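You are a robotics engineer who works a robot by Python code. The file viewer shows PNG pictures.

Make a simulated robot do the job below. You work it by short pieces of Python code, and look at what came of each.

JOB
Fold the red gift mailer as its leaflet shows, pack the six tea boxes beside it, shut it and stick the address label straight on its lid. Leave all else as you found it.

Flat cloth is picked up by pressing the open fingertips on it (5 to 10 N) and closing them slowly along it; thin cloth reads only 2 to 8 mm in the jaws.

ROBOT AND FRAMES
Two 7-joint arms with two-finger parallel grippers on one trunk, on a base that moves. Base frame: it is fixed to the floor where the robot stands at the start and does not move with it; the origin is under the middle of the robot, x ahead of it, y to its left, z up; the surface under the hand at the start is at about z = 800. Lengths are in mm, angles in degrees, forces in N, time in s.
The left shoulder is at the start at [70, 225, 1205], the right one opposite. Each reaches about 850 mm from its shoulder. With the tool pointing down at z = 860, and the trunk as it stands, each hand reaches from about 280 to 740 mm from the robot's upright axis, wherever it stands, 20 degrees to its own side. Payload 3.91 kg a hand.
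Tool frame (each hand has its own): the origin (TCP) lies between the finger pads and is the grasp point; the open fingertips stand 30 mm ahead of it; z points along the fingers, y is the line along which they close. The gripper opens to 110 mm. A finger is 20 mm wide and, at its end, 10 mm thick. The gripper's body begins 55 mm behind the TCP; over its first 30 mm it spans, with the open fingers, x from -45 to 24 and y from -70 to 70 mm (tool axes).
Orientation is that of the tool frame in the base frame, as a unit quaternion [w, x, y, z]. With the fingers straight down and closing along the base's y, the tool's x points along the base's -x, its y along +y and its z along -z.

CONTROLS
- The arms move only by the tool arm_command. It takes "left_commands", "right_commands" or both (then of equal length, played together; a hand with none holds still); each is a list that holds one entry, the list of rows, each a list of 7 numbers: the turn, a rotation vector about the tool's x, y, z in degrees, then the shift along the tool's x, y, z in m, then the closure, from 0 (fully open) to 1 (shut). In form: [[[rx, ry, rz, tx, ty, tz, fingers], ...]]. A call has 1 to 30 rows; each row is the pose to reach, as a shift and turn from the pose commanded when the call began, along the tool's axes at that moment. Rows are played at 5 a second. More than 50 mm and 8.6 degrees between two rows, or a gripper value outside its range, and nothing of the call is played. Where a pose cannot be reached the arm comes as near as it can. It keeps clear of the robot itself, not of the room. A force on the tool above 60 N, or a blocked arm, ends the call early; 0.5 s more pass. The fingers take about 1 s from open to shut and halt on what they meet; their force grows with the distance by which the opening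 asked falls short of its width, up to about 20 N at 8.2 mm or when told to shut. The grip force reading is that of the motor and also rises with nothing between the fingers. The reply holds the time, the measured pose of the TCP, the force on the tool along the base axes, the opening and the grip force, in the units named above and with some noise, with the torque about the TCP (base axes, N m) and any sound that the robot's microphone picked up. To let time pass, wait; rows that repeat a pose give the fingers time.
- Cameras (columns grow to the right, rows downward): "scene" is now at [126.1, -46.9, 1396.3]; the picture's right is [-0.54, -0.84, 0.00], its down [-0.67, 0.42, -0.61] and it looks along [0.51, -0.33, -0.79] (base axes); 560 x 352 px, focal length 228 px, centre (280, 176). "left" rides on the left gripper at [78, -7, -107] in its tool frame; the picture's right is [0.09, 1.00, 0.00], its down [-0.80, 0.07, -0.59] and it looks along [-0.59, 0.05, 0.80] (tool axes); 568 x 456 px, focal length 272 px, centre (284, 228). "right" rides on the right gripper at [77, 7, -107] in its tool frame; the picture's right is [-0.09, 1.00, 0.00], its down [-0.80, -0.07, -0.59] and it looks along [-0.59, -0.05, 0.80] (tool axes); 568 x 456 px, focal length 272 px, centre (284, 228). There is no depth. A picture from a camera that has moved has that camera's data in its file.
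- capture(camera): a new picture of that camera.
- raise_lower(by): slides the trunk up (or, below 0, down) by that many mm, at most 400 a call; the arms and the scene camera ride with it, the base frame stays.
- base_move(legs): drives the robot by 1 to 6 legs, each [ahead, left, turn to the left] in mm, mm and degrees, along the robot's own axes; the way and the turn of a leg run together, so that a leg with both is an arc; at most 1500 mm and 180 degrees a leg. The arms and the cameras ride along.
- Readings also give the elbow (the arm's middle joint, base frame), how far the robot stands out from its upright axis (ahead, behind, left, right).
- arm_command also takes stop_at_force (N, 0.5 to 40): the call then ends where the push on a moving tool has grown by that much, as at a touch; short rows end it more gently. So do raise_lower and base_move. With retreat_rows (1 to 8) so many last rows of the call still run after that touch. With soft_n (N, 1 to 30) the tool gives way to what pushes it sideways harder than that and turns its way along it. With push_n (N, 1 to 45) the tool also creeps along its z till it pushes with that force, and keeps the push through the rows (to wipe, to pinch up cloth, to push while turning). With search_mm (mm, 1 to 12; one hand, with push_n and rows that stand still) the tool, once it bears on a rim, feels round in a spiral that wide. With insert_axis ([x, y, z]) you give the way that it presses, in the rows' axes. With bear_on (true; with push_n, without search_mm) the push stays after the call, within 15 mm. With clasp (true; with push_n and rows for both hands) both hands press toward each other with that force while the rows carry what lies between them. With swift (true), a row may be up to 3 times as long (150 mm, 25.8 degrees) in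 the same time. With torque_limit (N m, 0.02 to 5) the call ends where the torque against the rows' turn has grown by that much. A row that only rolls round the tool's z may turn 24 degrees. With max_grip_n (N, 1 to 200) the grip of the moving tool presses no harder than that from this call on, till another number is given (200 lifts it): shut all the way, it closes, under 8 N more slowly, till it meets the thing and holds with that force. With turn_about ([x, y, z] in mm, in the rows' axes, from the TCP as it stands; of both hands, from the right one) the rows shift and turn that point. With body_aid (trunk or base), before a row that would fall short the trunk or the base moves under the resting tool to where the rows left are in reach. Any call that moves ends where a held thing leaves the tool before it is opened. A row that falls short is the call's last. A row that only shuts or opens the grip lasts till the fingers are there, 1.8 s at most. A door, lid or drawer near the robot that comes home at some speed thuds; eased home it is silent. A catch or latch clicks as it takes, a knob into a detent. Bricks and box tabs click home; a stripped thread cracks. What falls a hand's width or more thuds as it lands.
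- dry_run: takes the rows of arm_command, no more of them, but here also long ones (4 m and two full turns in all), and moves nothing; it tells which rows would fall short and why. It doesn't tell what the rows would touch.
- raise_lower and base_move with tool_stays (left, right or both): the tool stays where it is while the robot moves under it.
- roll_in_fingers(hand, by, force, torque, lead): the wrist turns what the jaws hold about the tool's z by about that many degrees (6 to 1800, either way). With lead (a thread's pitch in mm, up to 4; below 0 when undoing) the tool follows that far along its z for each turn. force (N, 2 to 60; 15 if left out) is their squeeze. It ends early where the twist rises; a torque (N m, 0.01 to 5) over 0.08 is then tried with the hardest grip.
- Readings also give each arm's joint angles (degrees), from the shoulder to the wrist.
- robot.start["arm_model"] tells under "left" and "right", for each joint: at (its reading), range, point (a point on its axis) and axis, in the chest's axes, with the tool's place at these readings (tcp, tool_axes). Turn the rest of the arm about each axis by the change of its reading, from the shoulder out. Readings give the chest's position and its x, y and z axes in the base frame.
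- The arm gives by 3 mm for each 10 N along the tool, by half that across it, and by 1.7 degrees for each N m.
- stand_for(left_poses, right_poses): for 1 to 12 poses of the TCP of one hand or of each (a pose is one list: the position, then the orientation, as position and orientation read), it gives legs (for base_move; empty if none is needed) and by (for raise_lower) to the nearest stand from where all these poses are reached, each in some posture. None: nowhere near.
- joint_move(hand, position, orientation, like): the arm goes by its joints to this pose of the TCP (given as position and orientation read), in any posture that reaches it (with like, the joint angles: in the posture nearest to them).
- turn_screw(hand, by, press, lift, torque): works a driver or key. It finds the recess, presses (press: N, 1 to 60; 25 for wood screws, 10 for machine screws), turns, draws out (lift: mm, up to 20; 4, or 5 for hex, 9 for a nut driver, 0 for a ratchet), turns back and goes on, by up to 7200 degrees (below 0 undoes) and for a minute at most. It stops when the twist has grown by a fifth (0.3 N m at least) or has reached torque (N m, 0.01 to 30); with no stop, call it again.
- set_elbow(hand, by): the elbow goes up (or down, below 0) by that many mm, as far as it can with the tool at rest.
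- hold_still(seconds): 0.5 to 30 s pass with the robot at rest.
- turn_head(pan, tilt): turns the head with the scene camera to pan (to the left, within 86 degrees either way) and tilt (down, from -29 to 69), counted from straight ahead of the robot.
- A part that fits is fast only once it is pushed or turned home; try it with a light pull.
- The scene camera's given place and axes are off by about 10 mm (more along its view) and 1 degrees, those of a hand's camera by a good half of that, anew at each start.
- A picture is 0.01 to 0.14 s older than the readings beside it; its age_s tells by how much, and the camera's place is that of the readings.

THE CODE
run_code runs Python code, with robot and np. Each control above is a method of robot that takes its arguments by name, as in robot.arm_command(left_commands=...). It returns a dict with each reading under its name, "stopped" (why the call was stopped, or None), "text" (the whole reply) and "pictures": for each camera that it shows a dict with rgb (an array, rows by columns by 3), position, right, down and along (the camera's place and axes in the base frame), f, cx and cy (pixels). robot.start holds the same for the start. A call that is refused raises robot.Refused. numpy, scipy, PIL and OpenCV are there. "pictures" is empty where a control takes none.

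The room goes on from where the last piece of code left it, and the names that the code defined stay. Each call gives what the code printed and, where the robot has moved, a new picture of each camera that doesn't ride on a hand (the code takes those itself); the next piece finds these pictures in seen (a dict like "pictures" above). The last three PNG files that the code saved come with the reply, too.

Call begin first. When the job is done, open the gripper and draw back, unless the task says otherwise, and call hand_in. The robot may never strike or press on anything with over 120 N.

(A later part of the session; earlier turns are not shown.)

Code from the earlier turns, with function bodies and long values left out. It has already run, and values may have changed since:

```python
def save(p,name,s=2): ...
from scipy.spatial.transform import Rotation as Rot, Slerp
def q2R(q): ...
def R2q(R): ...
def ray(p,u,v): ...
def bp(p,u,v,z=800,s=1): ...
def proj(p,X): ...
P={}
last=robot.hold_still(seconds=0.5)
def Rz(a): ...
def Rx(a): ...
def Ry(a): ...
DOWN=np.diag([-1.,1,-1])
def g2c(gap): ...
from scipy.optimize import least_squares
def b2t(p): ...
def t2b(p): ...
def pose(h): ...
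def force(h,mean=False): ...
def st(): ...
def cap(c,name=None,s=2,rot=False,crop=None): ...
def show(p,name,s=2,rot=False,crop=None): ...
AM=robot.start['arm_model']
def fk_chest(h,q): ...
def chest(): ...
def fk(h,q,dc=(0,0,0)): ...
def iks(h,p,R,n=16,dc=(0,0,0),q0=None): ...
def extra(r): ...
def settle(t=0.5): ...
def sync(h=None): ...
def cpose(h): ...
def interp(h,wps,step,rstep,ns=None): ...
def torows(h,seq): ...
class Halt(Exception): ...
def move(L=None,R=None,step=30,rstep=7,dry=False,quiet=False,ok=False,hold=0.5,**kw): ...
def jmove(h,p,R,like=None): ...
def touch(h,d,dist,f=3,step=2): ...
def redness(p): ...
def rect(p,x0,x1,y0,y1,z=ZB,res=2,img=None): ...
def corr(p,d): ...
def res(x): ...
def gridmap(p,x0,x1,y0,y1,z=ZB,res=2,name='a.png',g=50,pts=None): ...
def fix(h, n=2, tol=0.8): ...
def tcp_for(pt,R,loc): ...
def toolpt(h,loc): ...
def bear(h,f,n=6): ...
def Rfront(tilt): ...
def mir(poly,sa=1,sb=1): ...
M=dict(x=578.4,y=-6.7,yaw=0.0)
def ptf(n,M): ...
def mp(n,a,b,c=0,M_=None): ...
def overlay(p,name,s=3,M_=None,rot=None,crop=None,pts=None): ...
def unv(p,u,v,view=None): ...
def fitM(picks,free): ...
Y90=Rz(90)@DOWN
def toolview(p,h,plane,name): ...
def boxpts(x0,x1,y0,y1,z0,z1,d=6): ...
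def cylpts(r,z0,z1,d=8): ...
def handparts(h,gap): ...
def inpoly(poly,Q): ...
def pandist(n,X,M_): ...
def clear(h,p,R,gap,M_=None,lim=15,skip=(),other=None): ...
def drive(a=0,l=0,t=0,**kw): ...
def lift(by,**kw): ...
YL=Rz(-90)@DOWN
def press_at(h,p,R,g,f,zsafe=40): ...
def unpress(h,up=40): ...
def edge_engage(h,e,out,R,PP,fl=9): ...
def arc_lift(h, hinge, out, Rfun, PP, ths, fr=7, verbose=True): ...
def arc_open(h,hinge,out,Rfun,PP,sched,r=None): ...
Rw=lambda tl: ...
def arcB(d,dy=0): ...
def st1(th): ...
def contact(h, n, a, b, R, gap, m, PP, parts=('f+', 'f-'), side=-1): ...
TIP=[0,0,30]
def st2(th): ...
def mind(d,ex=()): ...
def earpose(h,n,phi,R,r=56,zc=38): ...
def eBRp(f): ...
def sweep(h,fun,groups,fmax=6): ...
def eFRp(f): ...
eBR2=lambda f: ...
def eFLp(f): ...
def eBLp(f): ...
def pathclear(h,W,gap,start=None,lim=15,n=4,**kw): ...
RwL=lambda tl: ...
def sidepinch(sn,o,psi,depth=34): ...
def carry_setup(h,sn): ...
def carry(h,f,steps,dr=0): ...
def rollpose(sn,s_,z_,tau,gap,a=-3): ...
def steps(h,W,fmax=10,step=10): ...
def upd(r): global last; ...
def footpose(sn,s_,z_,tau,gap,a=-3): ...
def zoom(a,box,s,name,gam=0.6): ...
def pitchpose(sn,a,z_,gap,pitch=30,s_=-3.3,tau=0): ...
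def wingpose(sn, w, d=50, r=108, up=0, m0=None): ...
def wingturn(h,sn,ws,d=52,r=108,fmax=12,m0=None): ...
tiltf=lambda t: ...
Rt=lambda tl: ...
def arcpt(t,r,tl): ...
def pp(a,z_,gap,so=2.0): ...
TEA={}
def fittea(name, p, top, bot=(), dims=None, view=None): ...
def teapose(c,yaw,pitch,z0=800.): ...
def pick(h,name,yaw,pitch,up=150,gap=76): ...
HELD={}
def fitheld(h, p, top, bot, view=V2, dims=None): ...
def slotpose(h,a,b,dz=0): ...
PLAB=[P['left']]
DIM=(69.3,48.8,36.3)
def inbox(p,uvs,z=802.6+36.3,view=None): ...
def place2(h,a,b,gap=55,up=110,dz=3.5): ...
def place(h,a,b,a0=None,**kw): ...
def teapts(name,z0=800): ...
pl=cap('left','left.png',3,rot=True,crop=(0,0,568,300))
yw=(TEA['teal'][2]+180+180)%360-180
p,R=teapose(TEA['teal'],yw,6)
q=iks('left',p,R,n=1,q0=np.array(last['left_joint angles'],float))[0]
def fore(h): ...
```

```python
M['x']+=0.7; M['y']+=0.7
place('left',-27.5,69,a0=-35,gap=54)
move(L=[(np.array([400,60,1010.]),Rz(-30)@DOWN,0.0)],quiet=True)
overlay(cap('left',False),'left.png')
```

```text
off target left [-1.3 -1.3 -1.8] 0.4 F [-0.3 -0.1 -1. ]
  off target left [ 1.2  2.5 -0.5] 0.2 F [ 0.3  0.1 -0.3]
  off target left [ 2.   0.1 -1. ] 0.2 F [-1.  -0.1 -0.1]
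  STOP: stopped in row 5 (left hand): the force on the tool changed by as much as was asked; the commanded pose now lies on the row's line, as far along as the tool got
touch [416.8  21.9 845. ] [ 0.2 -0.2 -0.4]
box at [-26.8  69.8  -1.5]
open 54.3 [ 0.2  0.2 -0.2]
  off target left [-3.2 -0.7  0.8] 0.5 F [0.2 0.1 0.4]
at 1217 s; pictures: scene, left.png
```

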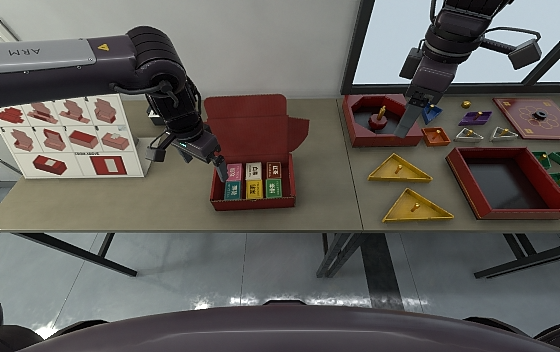

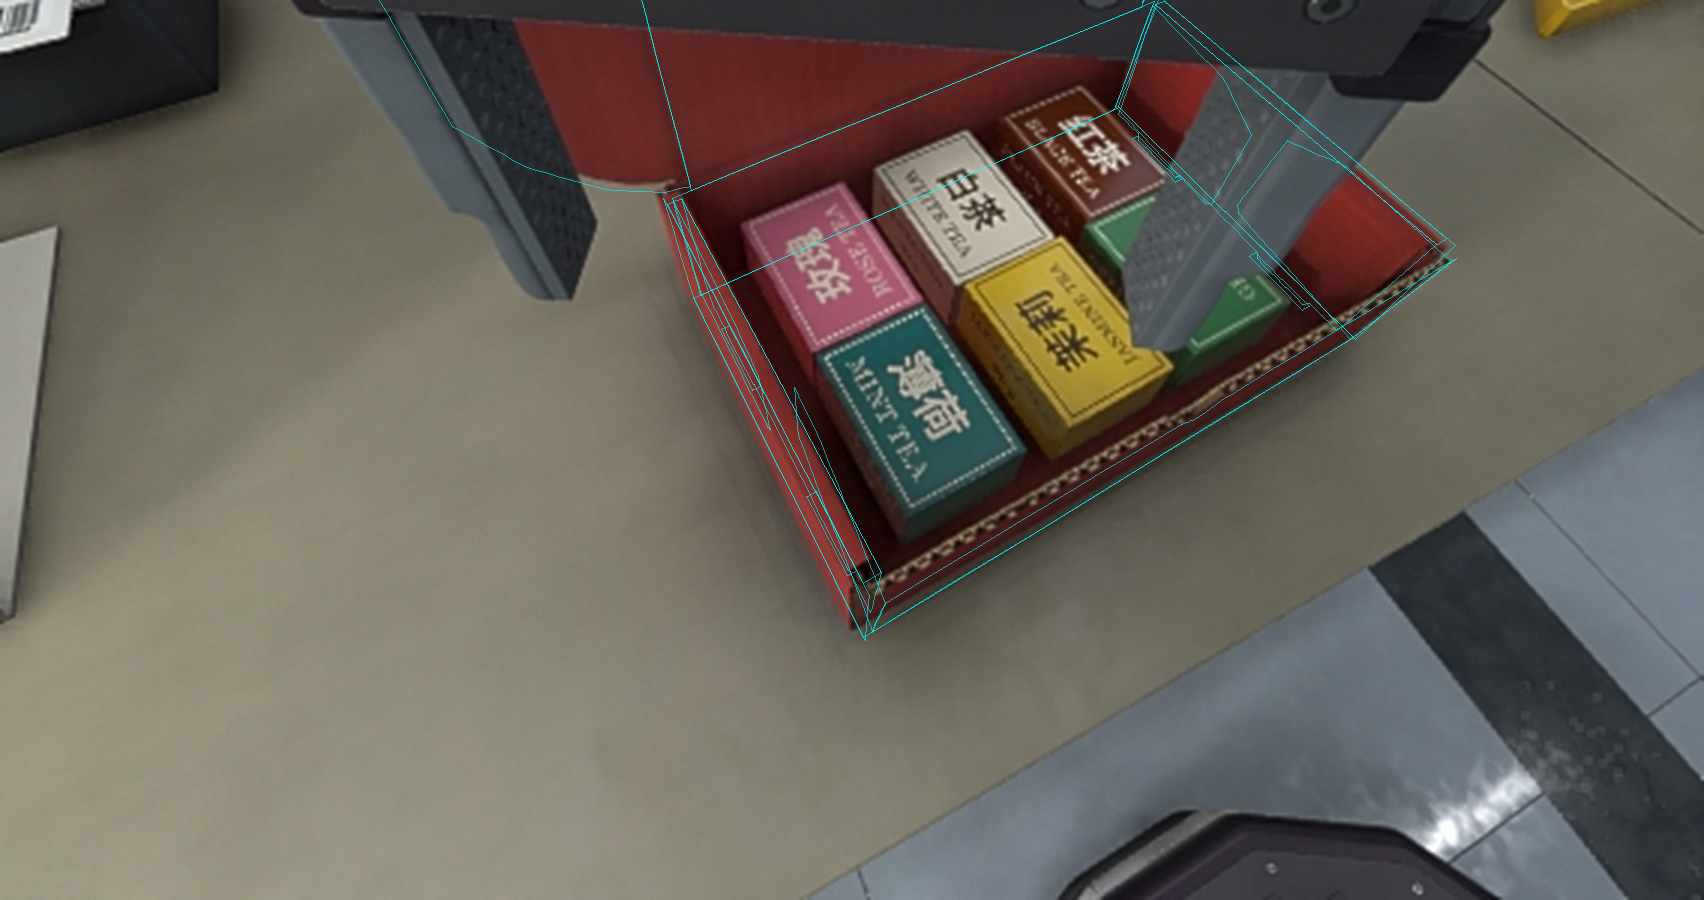

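```python
move(L=[(np.array([370,60,1030.]),Rz(-80)@DOWN,0.0)],R=[(np.array([380,-380,1060.]),Y90,0.0)],quiet=True)
drive(40,85,2.5)
move(L=[(np.array([430,175,1030.]),Rz(-80)@DOWN)],R=[(np.array([440,-260,1030.]),Rz(85)@DOWN)],quiet=True); st()
overlay(cap('left',False),'left.png'); overlay(cap('right',False),'right.png')
```

```text
off target left [-1.8 -1.8  0.9] 0.5 F [-0.  -0.3  0. ]
 None
robot [-44.3 -60.4   0. ] 3.400000000000002
  left [ 429.5  176.8 1029.6] z [   1.   -0. -100.] F [ 0.3 -0.2  0.1] gap 109.5 gf 0.0 q [ 122.   41. -124.  105.  -71.   19.   67.]
  right [ 440.9 -258.5 1030.2] z [   0.   -0. -100.] F [ 0.3 -0.2  0.1] gap 110.0 gf 0.1 q [ 127.   43. -130.  109.  -69.   20.   68.]
at 1225 s; pictures: scene, left.png, right.png
```

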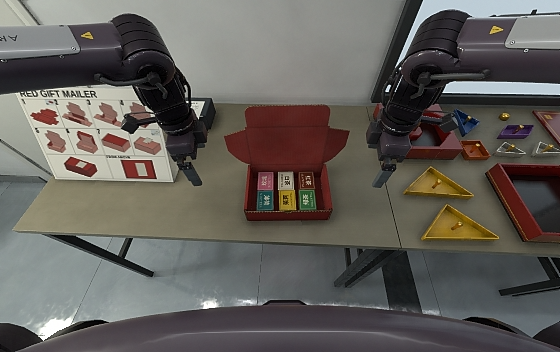

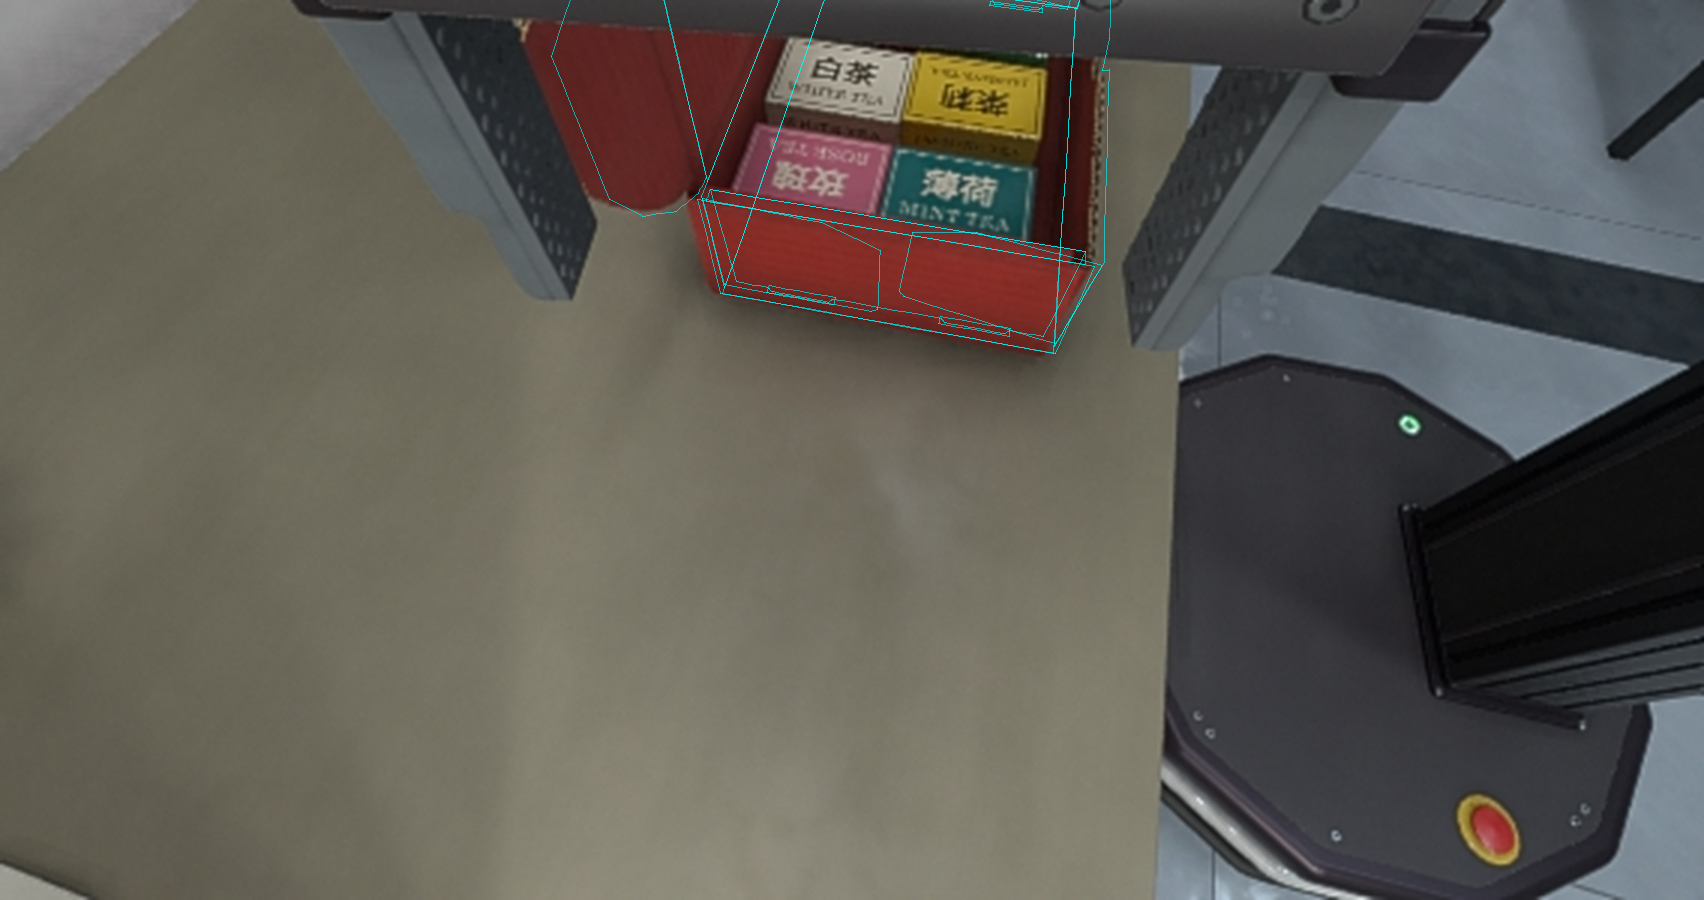

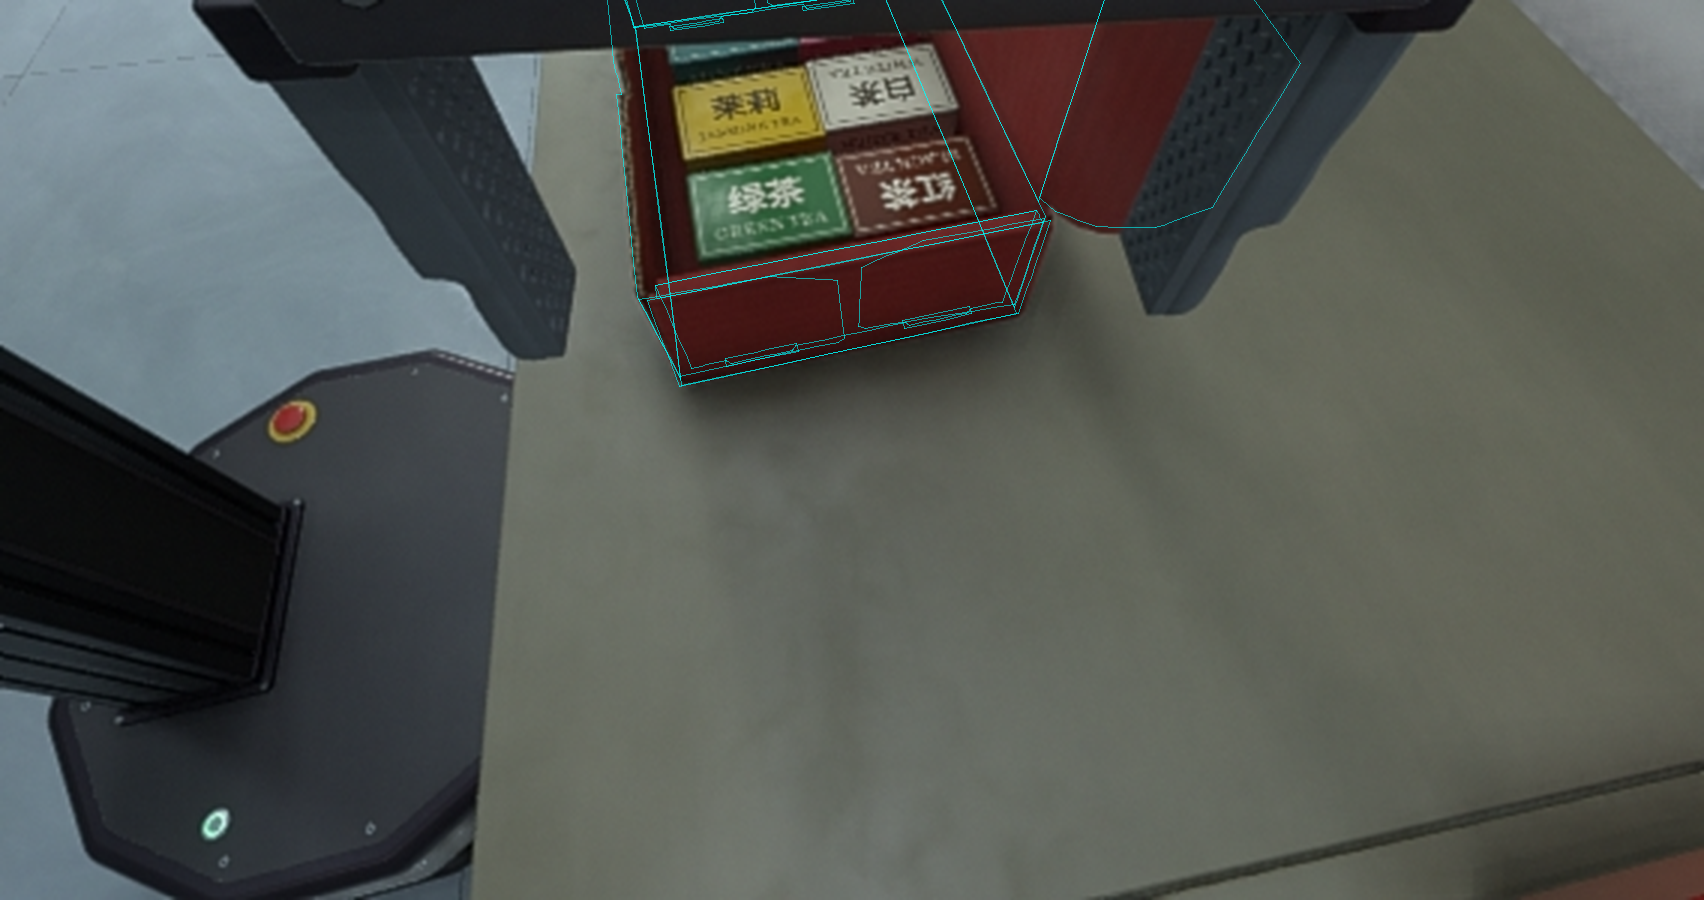

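```python
pr,pl=P['right'],P['left']; M['wL']=0
fitM([(pl,'base',-79,123.3,1049,353),(pl,'base',79,123.3,712,289),(pl,'oL',80,197,689,196),(pl,'F',-152,120,1094,263),(pl,'wL',279,176,523,32),(pl,'wL',221,176,594,193),
      (pr,'base',-79,-123.3,680,384),(pr,'base',79,-123.3,1019,313),(pr,'oR',80,-197,1050,222),(pr,'F',-152,-120,642,295)],['x','y','yaw','F','lid','wL'])
def simq(h,W,q=None,n=3,dc=(0,0,0),verbose=True):
    rg=np.array(AM[h]['range']); q=np.array(last[h+'_joint angles'] if q is None else q,float)
    p0,R0=fk(h,q,dc)[:2]; out=[]
    for w in W:
        p1,R1=np.array(w[0],float),w[1]; rv=Rot.from_matrix(R0.T@R1).as_rotvec(); m=max(n,int(np.degrees(np.linalg.norm(rv))/12)+1)
        for t in np.linspace(0,1,m+1)[1:]:
            p=p0+(p1-p0)*t; R=R0@Rot.from_rotvec(rv*t).as_matrix(); qp=np.clip(q,rg[:,0]+.5,rg[:,1]-.5)
            def f(x):
                pp_,RR,_=fk(h,x,dc)
                return np.r_[pp_-p,3*np.degrees(Rot.from_matrix(RR.T@R).as_rotvec()),0.03*(x-qp),0.25*((x-rg.mean(1))/(rg[:,1]-rg[:,0])*2)**5]
            s=least_squares(f,qp,bounds=(rg[:,0],rg[:,1]),max_nfev=30); q=s.x
        p0,R0=p1,R1; mg=np.minimum(q-rg[:,0],rg[:,1]-q); el=fk(h,q,dc)[2][3]
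        if verbose: print(np.round(q).astype(int),'err',round(float(np.linalg.norm(s.fun[:6])),1),'margin',round(float(mg.min())),'j',int(mg.argmin())+1,'elbow',np.round(el).astype(int))
    return q
def wingpose(sn,w,d=42,r=108,up=0,m0=None,tilt=35,flip=True):
    s=1 if sn=='L' else -1; m=dict(m0 or M); m['w'+sn]=w
    Rw,t=ptf('w'+sn,m); u=Rw[:,0]; o=s*Rw[:,1]; c,s_=np.cos(np.radians(tilt)),np.sin(np.radians(tilt))
    z=-(u*c+o*s_); x=(o*c-u*s_)*(-1 if flip else 1); R=np.stack([x,np.cross(z,x),z],1)
    return tcp_for(mp('w'+sn,151.5+r,s*(112+d),-1.3,m)-z*up,R,TIP),R,m
Rh=Rz(M['yaw'])@Rx(-20)@YL; ph=tcp_for(mp('base',-15,120)+[0,0,74],Rh,TIP)
oth=('left',ph,Rh,50)
for w in (-15,0,30,60,90,115,135):
    p,R,m=wingpose('R',w); print(w,p,clear('right',p,R,3,m,skip=('wR',),other=oth,lim=25))
preR=[(np.array([470,-300,1100.]),Rz(170)@DOWN),(np.array([520,-300,1100.]),Rz(-130)@DOWN),wingpose('R',-15,up=70)[:2]]
simq('right',preR+[wingpose('R',w)[:2] for w in (-15,20,60,90,115,135)])
```

```text
{'x': 451.6, 'y': -46.4, 'yaw': 3.1, 'F': 86.9, 'lid': -4.6, 'wL': 4.6} res [ 1.5  0.6 -1.2  0.4 -0.3  0.8  0.9  0.9  0.9 -4.1 -0.9  1.1 -0.4 -0.   0.5 -1.  -0.6 -0.5  1.1  0.2]
-15 [ 568.1 -209.1 1005.6] {}
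0 [ 553.  -212.3 1007. ] {}
30 [ 523.  -206.7 1009.5] {}
60 [ 499.8 -186.7 1011.5] {}
90 [ 489.7 -157.8 1012.2] {}
115 [ 493.3 -132.4 1011.8] {}
135 [ 503.7 -114.7 1010.8] {'f-:lid': 16.7, 'body:tuck': 12.2}
[ 140   39 -141  100  -69   33  -26] err 0.0 margin 6 j 3 elbow [ 220 -447 1427]
[ 137   29 -147   88  -62   41  -88] err 0.0 margin 0 j 3 elbow [ 245 -403 1436]
[ 113   24 -147   54  -34   79 -138] err 0.0 margin 0 j 3 elbow [ 310 -378 1346]
[ 108   26 -140   60  -35   68 -137] err 0.0 margin 7 j 3 elbow [ 315 -383 1323]
[ 112   49 -127   91  -38   31 -105] err 0.0 margin 20 j 3 elbow [ 252 -482 1321]
[ 113   53 -121  113  -45   -5  -61] err 0.0 margin 26 j 3 elbow [ 239 -496 1320]
[ 112   36 -117  114  -63  -18  -15] err 0.0 margin 21 j 5 elbow [ 289 -426 1338]
[ 110   17 -115  102  -79  -13   17] err 0.0 margin 5 j 5 elbow [ 322 -336 1344]
[ 111    3 -120   86  -84   -1   33] err 0.0 margin 0 j 5 elbow [ 326 -261 1350]
at 1225 s; pictures: none, as the robot has not moved
```

```python
for dc,tl in (((0,0,120),35),((0,0,120),45),((-60,0,150),45),((0,0,180),50)):
    print(dc,tl)
    pre=[(np.array([470,-300,1100.]),Rz(170)@DOWN),(np.array([520,-300,1090.]),Rz(-110)@DOWN),wingpose('R',-15,up=60,tilt=tl)[:2]]
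    q=simq('right',pre[:1],dc=dc,verbose=False)
    simq('right',pre[1:]+[wingpose('R',w,tilt=tl)[:2] for w in (-15,40,90,115,135)],q=q,dc=dc)
```

```text
(0, 0, 120) 35
[ 121   31 -147   88  -51   28 -104] err 0.0 margin 0 j 3 elbow [ 283 -409 1495]
[  97   23 -144   48  -25   72 -137] err 0.0 margin 3 j 3 elbow [ 328 -370 1390]
[  92   22 -141   49  -25   65 -136] err 0.0 margin 6 j 3 elbow [ 331 -362 1365]
[  95   51 -123   97  -28    6  -92] err 0.0 margin 24 j 3 elbow [ 257 -488 1378]
[  89   36 -113  105  -54  -34  -27] err 0.0 margin 30 j 5 elbow [ 303 -428 1360]
[  86   19 -108   91  -77  -34    9] err 0.0 margin 7 j 5 elbow [ 335 -341 1345]
[  89    4 -114   74  -84  -21   29] err 0.0 margin 0 j 5 elbow [ 342 -262 1357]
(0, 0, 120) 45
[ 121   31 -147   88  -51   28 -104] err 0.0 margin 0 j 3 elbow [ 283 -409 1495]
[  88   24 -140   36  -18   82 -134] err 0.0 margin 7 j 3 elbow [ 326 -374 1348]
[  85   23 -136   40  -18   75 -134] err 0.0 margin 11 j 3 elbow [ 327 -367 1333]
[  88   57 -120   99  -18    5  -99] err 0.0 margin 27 j 3 elbow [ 231 -512 1355]
[  77   43 -105  110  -45  -51  -39] err 0.0 margin 34 j 4 elbow [ 279 -455 1316]
[  80   17 -106   92  -84  -49   16] err 0.0 margin 0 j 5 elbow [ 333 -331 1317]
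[  91   -5 -125   74  -84  -21   39] err 0.0 margin 0 j 5 elbow [ 336 -218 1368]
(-60, 0, 150) 45
[ 110   22 -147   68  -49   35 -108] err 0.0 margin 0 j 3 elbow [ 257 -367 1484]
[  74   14 -138    7    0   88 -119] err 28.0 margin 5 j 4 elbow [ 263 -323 1305]
[  70   11 -137    7    0   84 -119] err 24.2 margin 5 j 4 elbow [ 258 -305 1286]
[  67   15  -42    2  -77    3 -172] err 59.6 margin 0 j 7 elbow [ 261 -326 1302]
[  73  -19 -116    2  -72   -2  -56] err 123.8 margin 0 j 4 elbow [ 239 -151 1313]
[  89    8 -124   79  -64  -35    9] err 0.0 margin 20 j 5 elbow [ 282 -290 1384]
[  81   -6 -119   52  -79  -29   20] err 0.0 margin 5 j 5 elbow [ 270 -211 1348]
(0, 0, 180) 50
[ 113   30 -147   84  -46   24 -103] err 0.0 margin 0 j 3 elbow [ 301 -404 1521]
[  68   16 -133    7    0   93 -124] err 6.9 margin 5 j 4 elbow [ 311 -332 1309]
[  64   12 -132    7    0   89 -123] err 3.3 margin 5 j 4 elbow [ 305 -312 1291]
[  62   15  -60    2  -78   29 -172] err 83.8 margin 0 j 7 elbow [ 309 -326 1302]
[  93   23 -142  104  -24  -51  -22] err 0.1 margin 5 j 3 elbow [ 329 -368 1433]
[  75   13 -113   85  -74  -57   14] err 0.0 margin 10 j 5 elbow [ 328 -310 1346]
[  78   -9 -125   61  -84  -33   36] err 0.0 margin 0 j 5 elbow [ 324 -200 1362]
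at 1225 s; pictures: none, as the robot has not moved
```

```python
for dc,tl in (((0,100,80),30),((30,160,100),30),((0,160,60),30)):
    print(dc,tl)
    pre=[(np.array([470,-300,1100.]),Rz(170)@DOWN),(np.array([520,-280,1080.]),Rz(-110)@DOWN),wingpose('R',-15,up=55,tilt=tl)[:2]]
    q=simq('right',pre[:1],dc=dc,verbose=False)
    simq('right',pre[1:]+[wingpose('R',w,tilt=tl)[:2] for w in (-15,40,90,115,135)],q=q,dc=dc)
p,R,m=wingpose('R',135,tilt=30,d=46); print(clear('right',p,R,3,m,skip=('wR',),other=oth,lim=25))
```

```text
(0, 100, 80) 30
[ 125   40 -147   85  -60   29 -118] err 0.0 margin 0 j 3 elbow [ 255 -353 1453]
[  99   23 -147   37  -57   78 -169] err 0.4 margin 0 j 3 elbow [ 327 -272 1358]
[  95   26 -138   42  -56   68 -167] err 0.0 margin 5 j 7 elbow [ 325 -281 1339]
[  94   63 -111   94  -48   12 -105] err 0.0 margin 36 j 5 elbow [ 210 -428 1335]
[  91   56 -106  109  -59  -24  -41] err 0.0 margin 25 j 5 elbow [ 241 -404 1331]
[  91   40 -105  102  -77  -28   -3] err 0.0 margin 7 j 5 elbow [ 295 -342 1330]
[  94   26 -110   90  -84  -21   21] err 0.0 margin 0 j 5 elbow [ 326 -276 1344]
(30, 160, 100) 30
[ 125   51 -147   86  -63   23 -127] err 0.0 margin 0 j 3 elbow [ 254 -336 1451]
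[ 101   33 -147   45  -55   72 -172] err 4.6 margin 0 j 3 elbow [ 336 -260 1384]
[  96   34 -142   48  -52   66 -169] err 0.0 margin 3 j 7 elbow [ 337 -260 1362]
[  97   71 -119   95  -45   15 -112] err 0.0 margin 28 j 3 elbow [ 202 -390 1357]
[  94   68 -114  114  -51  -24  -50] err 0.0 margin 30 j 4 elbow [ 218 -381 1353]
[  92   52 -111  110  -69  -31   -9] err 0.0 margin 15 j 5 elbow [ 284 -331 1353]
[  91   38 -111  100  -82  -27   18] err 0.0 margin 2 j 5 elbow [ 329 -275 1352]
(0, 160, 60) 30
[ 126   45 -147   79  -66   30 -130] err 0.0 margin 0 j 3 elbow [ 239 -314 1428]
[ 103   31 -147   41  -57   74 -172] err 16.3 margin 0 j 3 elbow [ 309 -249 1355]
[  96   27 -147   37  -55   76 -172] err 1.6 margin 0 j 3 elbow [ 321 -229 1325]
[ 100   68 -115   91  -51   18 -112] err 0.0 margin 32 j 3 elbow [ 187 -381 1326]
[  98   65 -111  111  -58  -19  -48] err 0.0 margin 26 j 5 elbow [ 199 -375 1325]
[  97   50 -109  107  -73  -25  -10] err 0.0 margin 11 j 5 elbow [ 260 -325 1331]
[  97   37 -110   96  -84  -21   15] err 0.0 margin 0 j 5 elbow [ 302 -269 1335]
{'f-:lid': 19.2, 'body:tuck': 9.8}
at 1225 s; pictures: none, as the robot has not moved
```

```python
for tl,d in ((20,51),(24,49)):
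    p,R,m=wingpose('R',136,tilt=tl,d=d); print(tl,d,clear('right',p,R,3,m,skip=('wR',),other=oth,lim=25),clear('right',*wingpose('R',-15,tilt=tl,d=d)[:2],3,wingpose('R',-15)[2],skip=('wR',),lim=25))
for dc in ((0,0,100),(-20,30,150),(20,0,180)):
    tl=20; print(dc,tl)
    pre=[(np.array([470,-300,1100.]),Rz(170)@DOWN),(np.array([520,-280,1080.]),Rz(-110)@DOWN),wingpose('R',-15,up=55,tilt=tl,d=51)[:2]]
    q=simq('right',pre[:1],dc=dc,verbose=False)
    simq('right',pre[1:]+[wingpose('R',w,tilt=tl,d=51)[:2] for w in (-15,40,90,115,136)],q=q,dc=dc)
```

```text
20 51 {'f-:lid': 21.6, 'body:tuck': 1.3} {}
24 49 {'f-:lid': 20.4, 'body:tuck': 4.1} {}
(0, 0, 100) 20
[ 123   28 -147   89  -50   29 -100] err 0.0 margin 0 j 3 elbow [ 285 -397 1484]
[ 107   19 -147   58  -38   59 -139] err 0.0 margin 0 j 3 elbow [ 326 -350 1421]
[ 101   18 -144   58  -37   54 -138] err 0.0 margin 3 j 3 elbow [ 332 -346 1390]
[ 103   40 -126   92  -45   12  -85] err 0.0 margin 21 j 3 elbow [ 288 -446 1395]
[  99   31 -117   98  -61  -10  -24] err 0.0 margin 23 j 5 elbow [ 314 -402 1384]
[  96   19 -113   89  -72   -9    5] err 0.0 margin 12 j 5 elbow [ 334 -345 1374]
[  94    9 -113   76  -79   -5   22] err 0.0 margin 5 j 5 elbow [ 342 -292 1365]
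(-20, 30, 150) 20
[ 114   29 -147   80  -48   28 -106] err 0.0 margin 0 j 3 elbow [ 281 -370 1495]
[  96   16 -147   42  -40   63 -147] err 0.0 margin 0 j 3 elbow [ 317 -304 1414]
[  89   14 -144   39  -38   59 -146] err 0.0 margin 3 j 3 elbow [ 318 -296 1381]
[  92   41 -121   82  -45   11  -95] err 0.0 margin 26 j 3 elbow [ 270 -418 1402]
[  88   35 -111   91  -59  -15  -35] err 0.0 margin 25 j 5 elbow [ 287 -389 1385]
[  85   24 -108   82  -70  -17   -7] err 0.0 margin 14 j 5 elbow [ 308 -335 1372]
[  83   13 -106   68  -78  -15   12] err 0.0 margin 6 j 5 elbow [ 318 -280 1362]
(20, 0, 180) 20
[ 113   29 -147   89  -45   21  -99] err 0.0 margin 0 j 3 elbow [ 322 -401 1522]
[  99   20 -147   59  -31   52 -136] err 0.0 margin 0 j 3 elbow [ 351 -355 1461]
[  92   18 -144   55  -30   49 -137] err 0.0 margin 3 j 3 elbow [ 355 -344 1425]
[  93   39 -127   89  -38    6  -87] err 0.0 margin 20 j 3 elbow [ 315 -441 1432]
[  86   31 -116   95  -55  -19  -28] err 0.0 margin 29 j 5 elbow [ 335 -401 1407]
[  83   20 -111   85  -69  -20    1] err 0.0 margin 15 j 5 elbow [ 352 -346 1390]
[  81   10 -108   71  -77  -17   20] err 0.0 margin 7 j 5 elbow [ 357 -293 1377]
at 1225 s; pictures: none, as the robot has not moved
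```

```python
lift(110)
Rh=Rz(M['yaw'])@Rx(-20)@YL; ph=tcp_for(mp('base',-20,121)+[0,0,74.5],Rh,TIP)
print(clear('left',ph,Rh,50,lim=20))
move(L=[(ph+[0,15,90],Rh,g2c(50))],quiet=True)
press_at('left',ph,Rh,g2c(50),10)
TL,DD=25,48
pre=[(np.array([470,-300,1110.]),Rz(170)@DOWN,g2c(40)),(np.array([520,-290,1090.]),Rz(-110)@DOWN),wingpose('R',-15,up=60,tilt=TL,d=DD)[:2]]
print(pathclear('right',pre,40,lim=25)); move(R=pre,dry=True)
for w_ in pre: move(R=[w_],quiet=True); print(np.round(last['right_joint angles']),b2t(last['right_elbow']))
overlay(cap('right',False),'right.png')
```

```text
None
chest [ -36.   -57.7 1361. ]
{'f+:eBL': 11.2, 'f+:oL': 0.0, 'f+:sL': 0.0, 'f+:iL': 2.1, 'f-:eFL': 4.7, 'f-:oL': 0.0, 'f-:sL': 0.0, 'f-:iL': 2.1}
  STOP: stopped in row 7 (left hand): the force on the tool changed by as much as was asked; the commanded pose now lies on the row's line, as far along as the tool got
touch [425.8  84.4 904.4] [-0.3  0.  -0.5]
[-2.1  2.2  9.2] [425.9  84.1 904. ]
{}
dry: right hand would fall short: row 26, 27, 28, 29, 30 (row 26: joint 5, 7 at its end (1 is at the shoulder); short by 2.0 mm and 43.0 degrees; another posture of the arm reaches the last pose; with body_aid the robot looks for a place from which the rows are in reach)
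[ 121.   46. -130.  100.  -70.   18.  -27.] [ 244.3 -473.1 1457.1]
  off target right [-2.6 -1.2 -0.3] 0.3 F [-0.1  0.2  0.2]
[ 115.   38. -130.   87.  -66.   21. -110.] [ 277.4 -436.2 1446.9]
[ 101.   22. -135.   51.  -54.   59. -155.] [ 326.4 -362.  1397.8]
at 1249 s; pictures: scene, right.png
```

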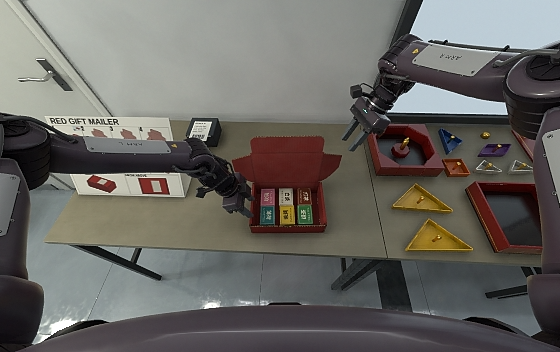

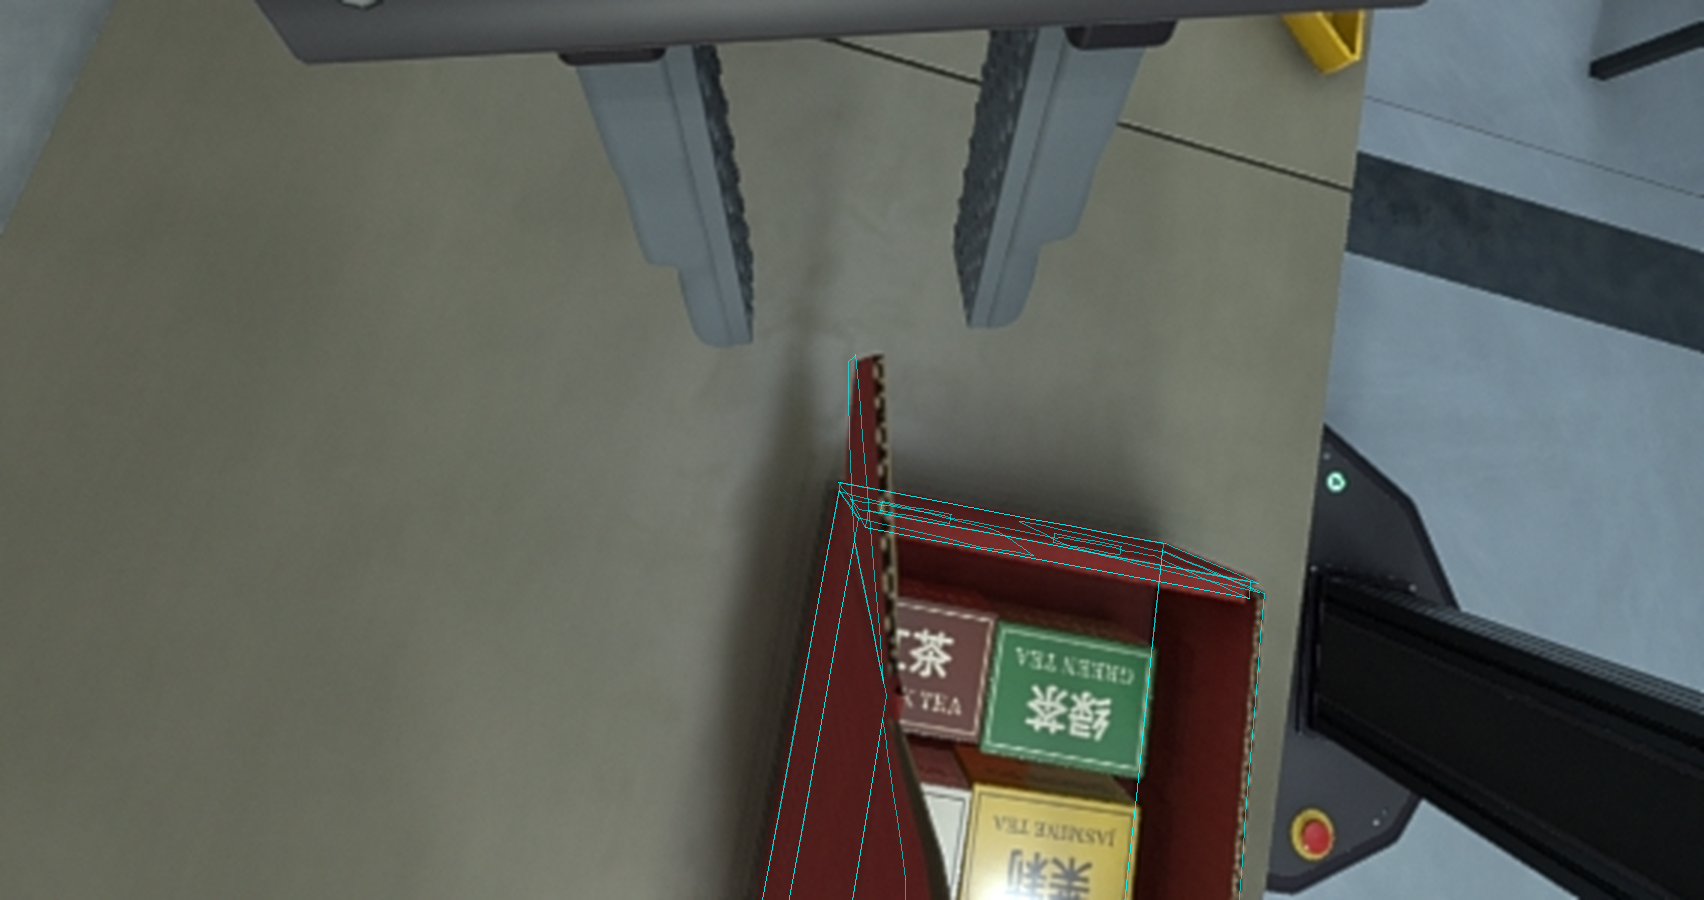

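```python
pr=P['right']
fitM([(pr,'wR',279,-176,882,356),(pr,'wR',300,-112,903,692)],['lid','wR'])
def wingturn(h,sn,ws,d,tilt,off=None,fmax=12,r=108):
    off=np.zeros(3) if off is None else off
    for grp in ws:
        W=[]
        for w in grp:
            p,R,m=wingpose(sn,w,d=d,r=r,tilt=tilt); W.append((p+off,R))
        move(**{h[0].upper():W},quiet=True,hold=0); settle(); F=force(h,True); q=np.array(last[h+'_joint angles'])
        print(grp[-1],F,'off',off,'gap',last[h+'_finger_gap'],'T',last[h+'_wrist_torque'][2],np.round(q).astype(int),round(b2t(last[h+'_elbow'])[2]))
        if np.linalg.norm(F)>fmax or abs(q[4])>84.5: print('halt!'); return False,off
        off=off+np.clip(F*0.2,-1.5,1.5)
    return True,off
w0=M['wR']; p,R,m=wingpose('R',w0,d=DD,tilt=TL)
move(R=[(p-R[:,2]*35,R),(p,R,g2c(30))],step=8,stop_at_force=3,quiet=True); fix('right',1)
move(R=[(p,R,1.0)]*3,max_grip_n=12,quiet=True); st()
assert 1.5<last['right_finger_gap']<4
ws=np.arange(w0+7,96,7); ok,off=wingturn('right','R',[ws[i:i+2] for i in range(0,len(ws),2)],DD,TL)
overlay(cap('right',False),'right.png',M_=dict(M,wR=ws[-1]))
```

```text
{'lid': -3.0, 'wR': -12.5} res [-0.  -0.1 -0.3  1.8]
  off target right [-2.3 -0.8  0.1] 0.3 F [ 0.2 -0.2  0.2]
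  off target right [ 1.9 -0.2 -1.5] 0.3 F [ 0.1 -0.3 -0.4]
  off target right [ 2.  -0.2 -0.9] 0.6 F [ 0.1 -0.   0. ]
  left [426.3  83.9 904. ] z [  2. -34. -94.] F [-2.9  3.3  8.9] gap 50.5 gf 0.1 q [  87.   34. -126.   90.  -35.    8.   57.]
  right [ 564.4 -211.8 1008.2] z [-17.  40. -90.] F [ 0.1 -0.   0. ] gap 2.4 gf 12.3 q [  95.   25. -128.   57.  -50.   47. -149.]
1.547662548520659 [-1.   0.8 -3.3] off [0. 0. 0.] gap 2.4 T 0.05 [  94   35 -120   70  -50   34 -136] 1370
15.547662548520659 [-0.9  0.3 -2.9] off [-0.2  0.2 -0.7] gap 2.4 T 0.07 [  93   43 -115   81  -49   22 -121] 1362
29.54766254852066 [-0.9 -2.5 -0.2] off [-0.4  0.2 -1.2] gap 2.4 T 0.0 [  91   48 -111   90  -48   10 -106] 1356
43.54766254852066 [ 1.2 -1.  -1.2] off [-0.6 -0.3 -1.3] gap 2.4 T 0.0 [  90   50 -109   98  -48   -1  -90] 1353
57.54766254852066 [-0.  -2.3  1.4] off [-0.3 -0.5 -1.5] gap 2.4 T 0.0 [  88   49 -107  102  -50  -11  -73] 1345
71.54766254852066 [-0.9 -1.   1.5] off [-0.3 -0.9 -1.2] gap 2.4 T 0.07 [  87   46 -105  105  -55  -19  -55] 1342
85.54766254852066 [ 0.4 -1.4 -0. ] off [-0.5 -1.1 -1. ] gap 2.4 T -0.03 [  88   39 -105  104  -63  -24  -33] 1341
92.54766254852066 [ 0.4 -0.4 -1. ] off [-0.4 -1.4 -1. ] gap 2.4 T 0.05 [  87   36 -104  103  -67  -26  -24] 1336
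at 1269 s; pictures: scene, right.png
```

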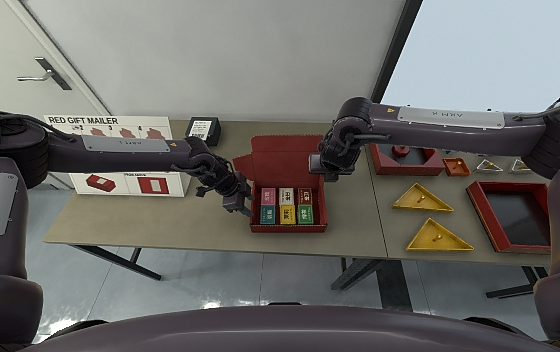

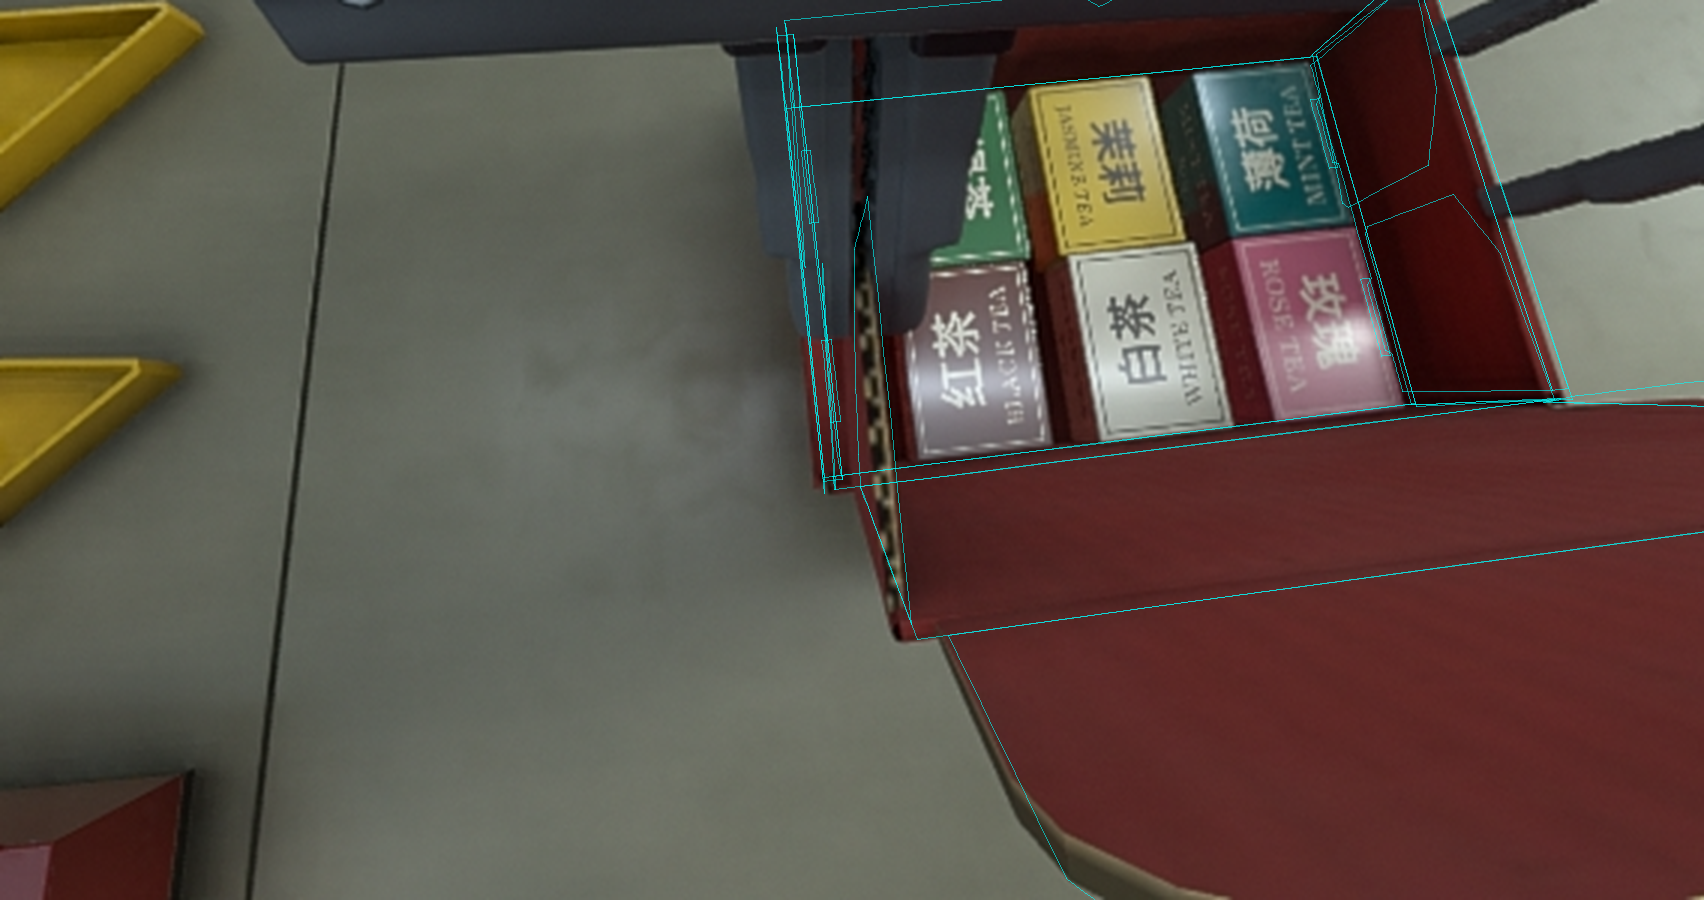

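```python
r=upd(robot.set_elbow(hand='right',by=45)); print(extra(r)); settle(); st()
ok,off=wingturn('right','R',[(99,106),(112,118),(124,),(130,),(136,)],DD,TL,off=off)
```

```text
left [426.5  81.6 904.3] z [  2. -34. -94.] F [-1.1  1.  10.3] gap 50.4 gf 0.0 q [  87.   34. -126.   90.  -35.    8.   57.]
  right [ 484.8 -157.4 1012.3] z [ 37.   0. -93.] F [ 0.2 -1.1 -1.3] gap 2.4 gf 12.3 q [  96.   32. -116.  103.  -60.  -21.  -19.]
106 [-0.1  0.6  1.1] off [-0.3 -1.5 -1.1] gap 2.4 T 0.12 [  94   25 -114   98  -67  -22   -2] 1377
118 [-1.3  0.5  3.1] off [-0.4 -1.4 -0.9] gap 2.4 T 0.08 [  92   19 -112   92  -74  -20   11] 1368
124 [0.3 0.7 0.4] off [-0.6 -1.3 -0.3] gap 2.4 T 0.16 [  93   15 -114   88  -75  -17   17] 1373
130 [-0.8 -1.8  1. ] off [-0.5 -1.1 -0.2] gap 2.4 T 0.01 [  94   10 -117   84  -76  -13   24] 1380
136 [ 0.6 -2.2  0.2] off [-0.7 -1.5 -0. ] gap 2.4 T 0.02 [  97    6 -120   80  -76   -7   30] 1389
at 1277 s; pictures: scene
```

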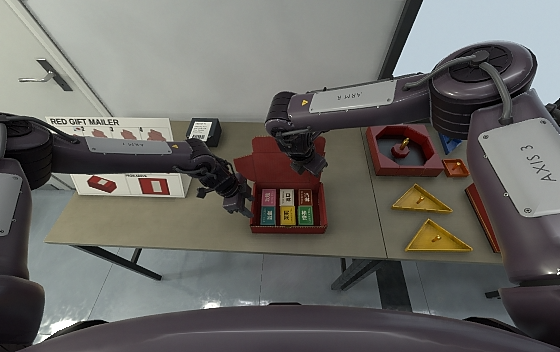

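```python
def wingrelease(h,sn,ws,off,up=45):
    W=[(wingpose(sn,w,d=DD,tilt=TL)[0]+off,wingpose(sn,w,d=DD,tilt=TL)[1]) for w in ws]
    move(**{h[0].upper():W},quiet=True); print(force(h,True))
    p,R=cpose(h); move(**{h[0].upper():[(p,R,g2c(30))]*3},quiet=True)
    move(**{h[0].upper():[(p-R[:,2]*up,R)]},step=12,quiet=True)
wingrelease('right','R',(129,122,115,108,101,94),off)
M['wR']=94
overlay(cap('right',False),'right.png')
```

```text
[-0.2  0.1 -2. ]
  off target right [ 0.2 -2.1 -1.7] 0.2 F [0.1 0.1 0.6]
at 1283 s; pictures: scene, right.png
```

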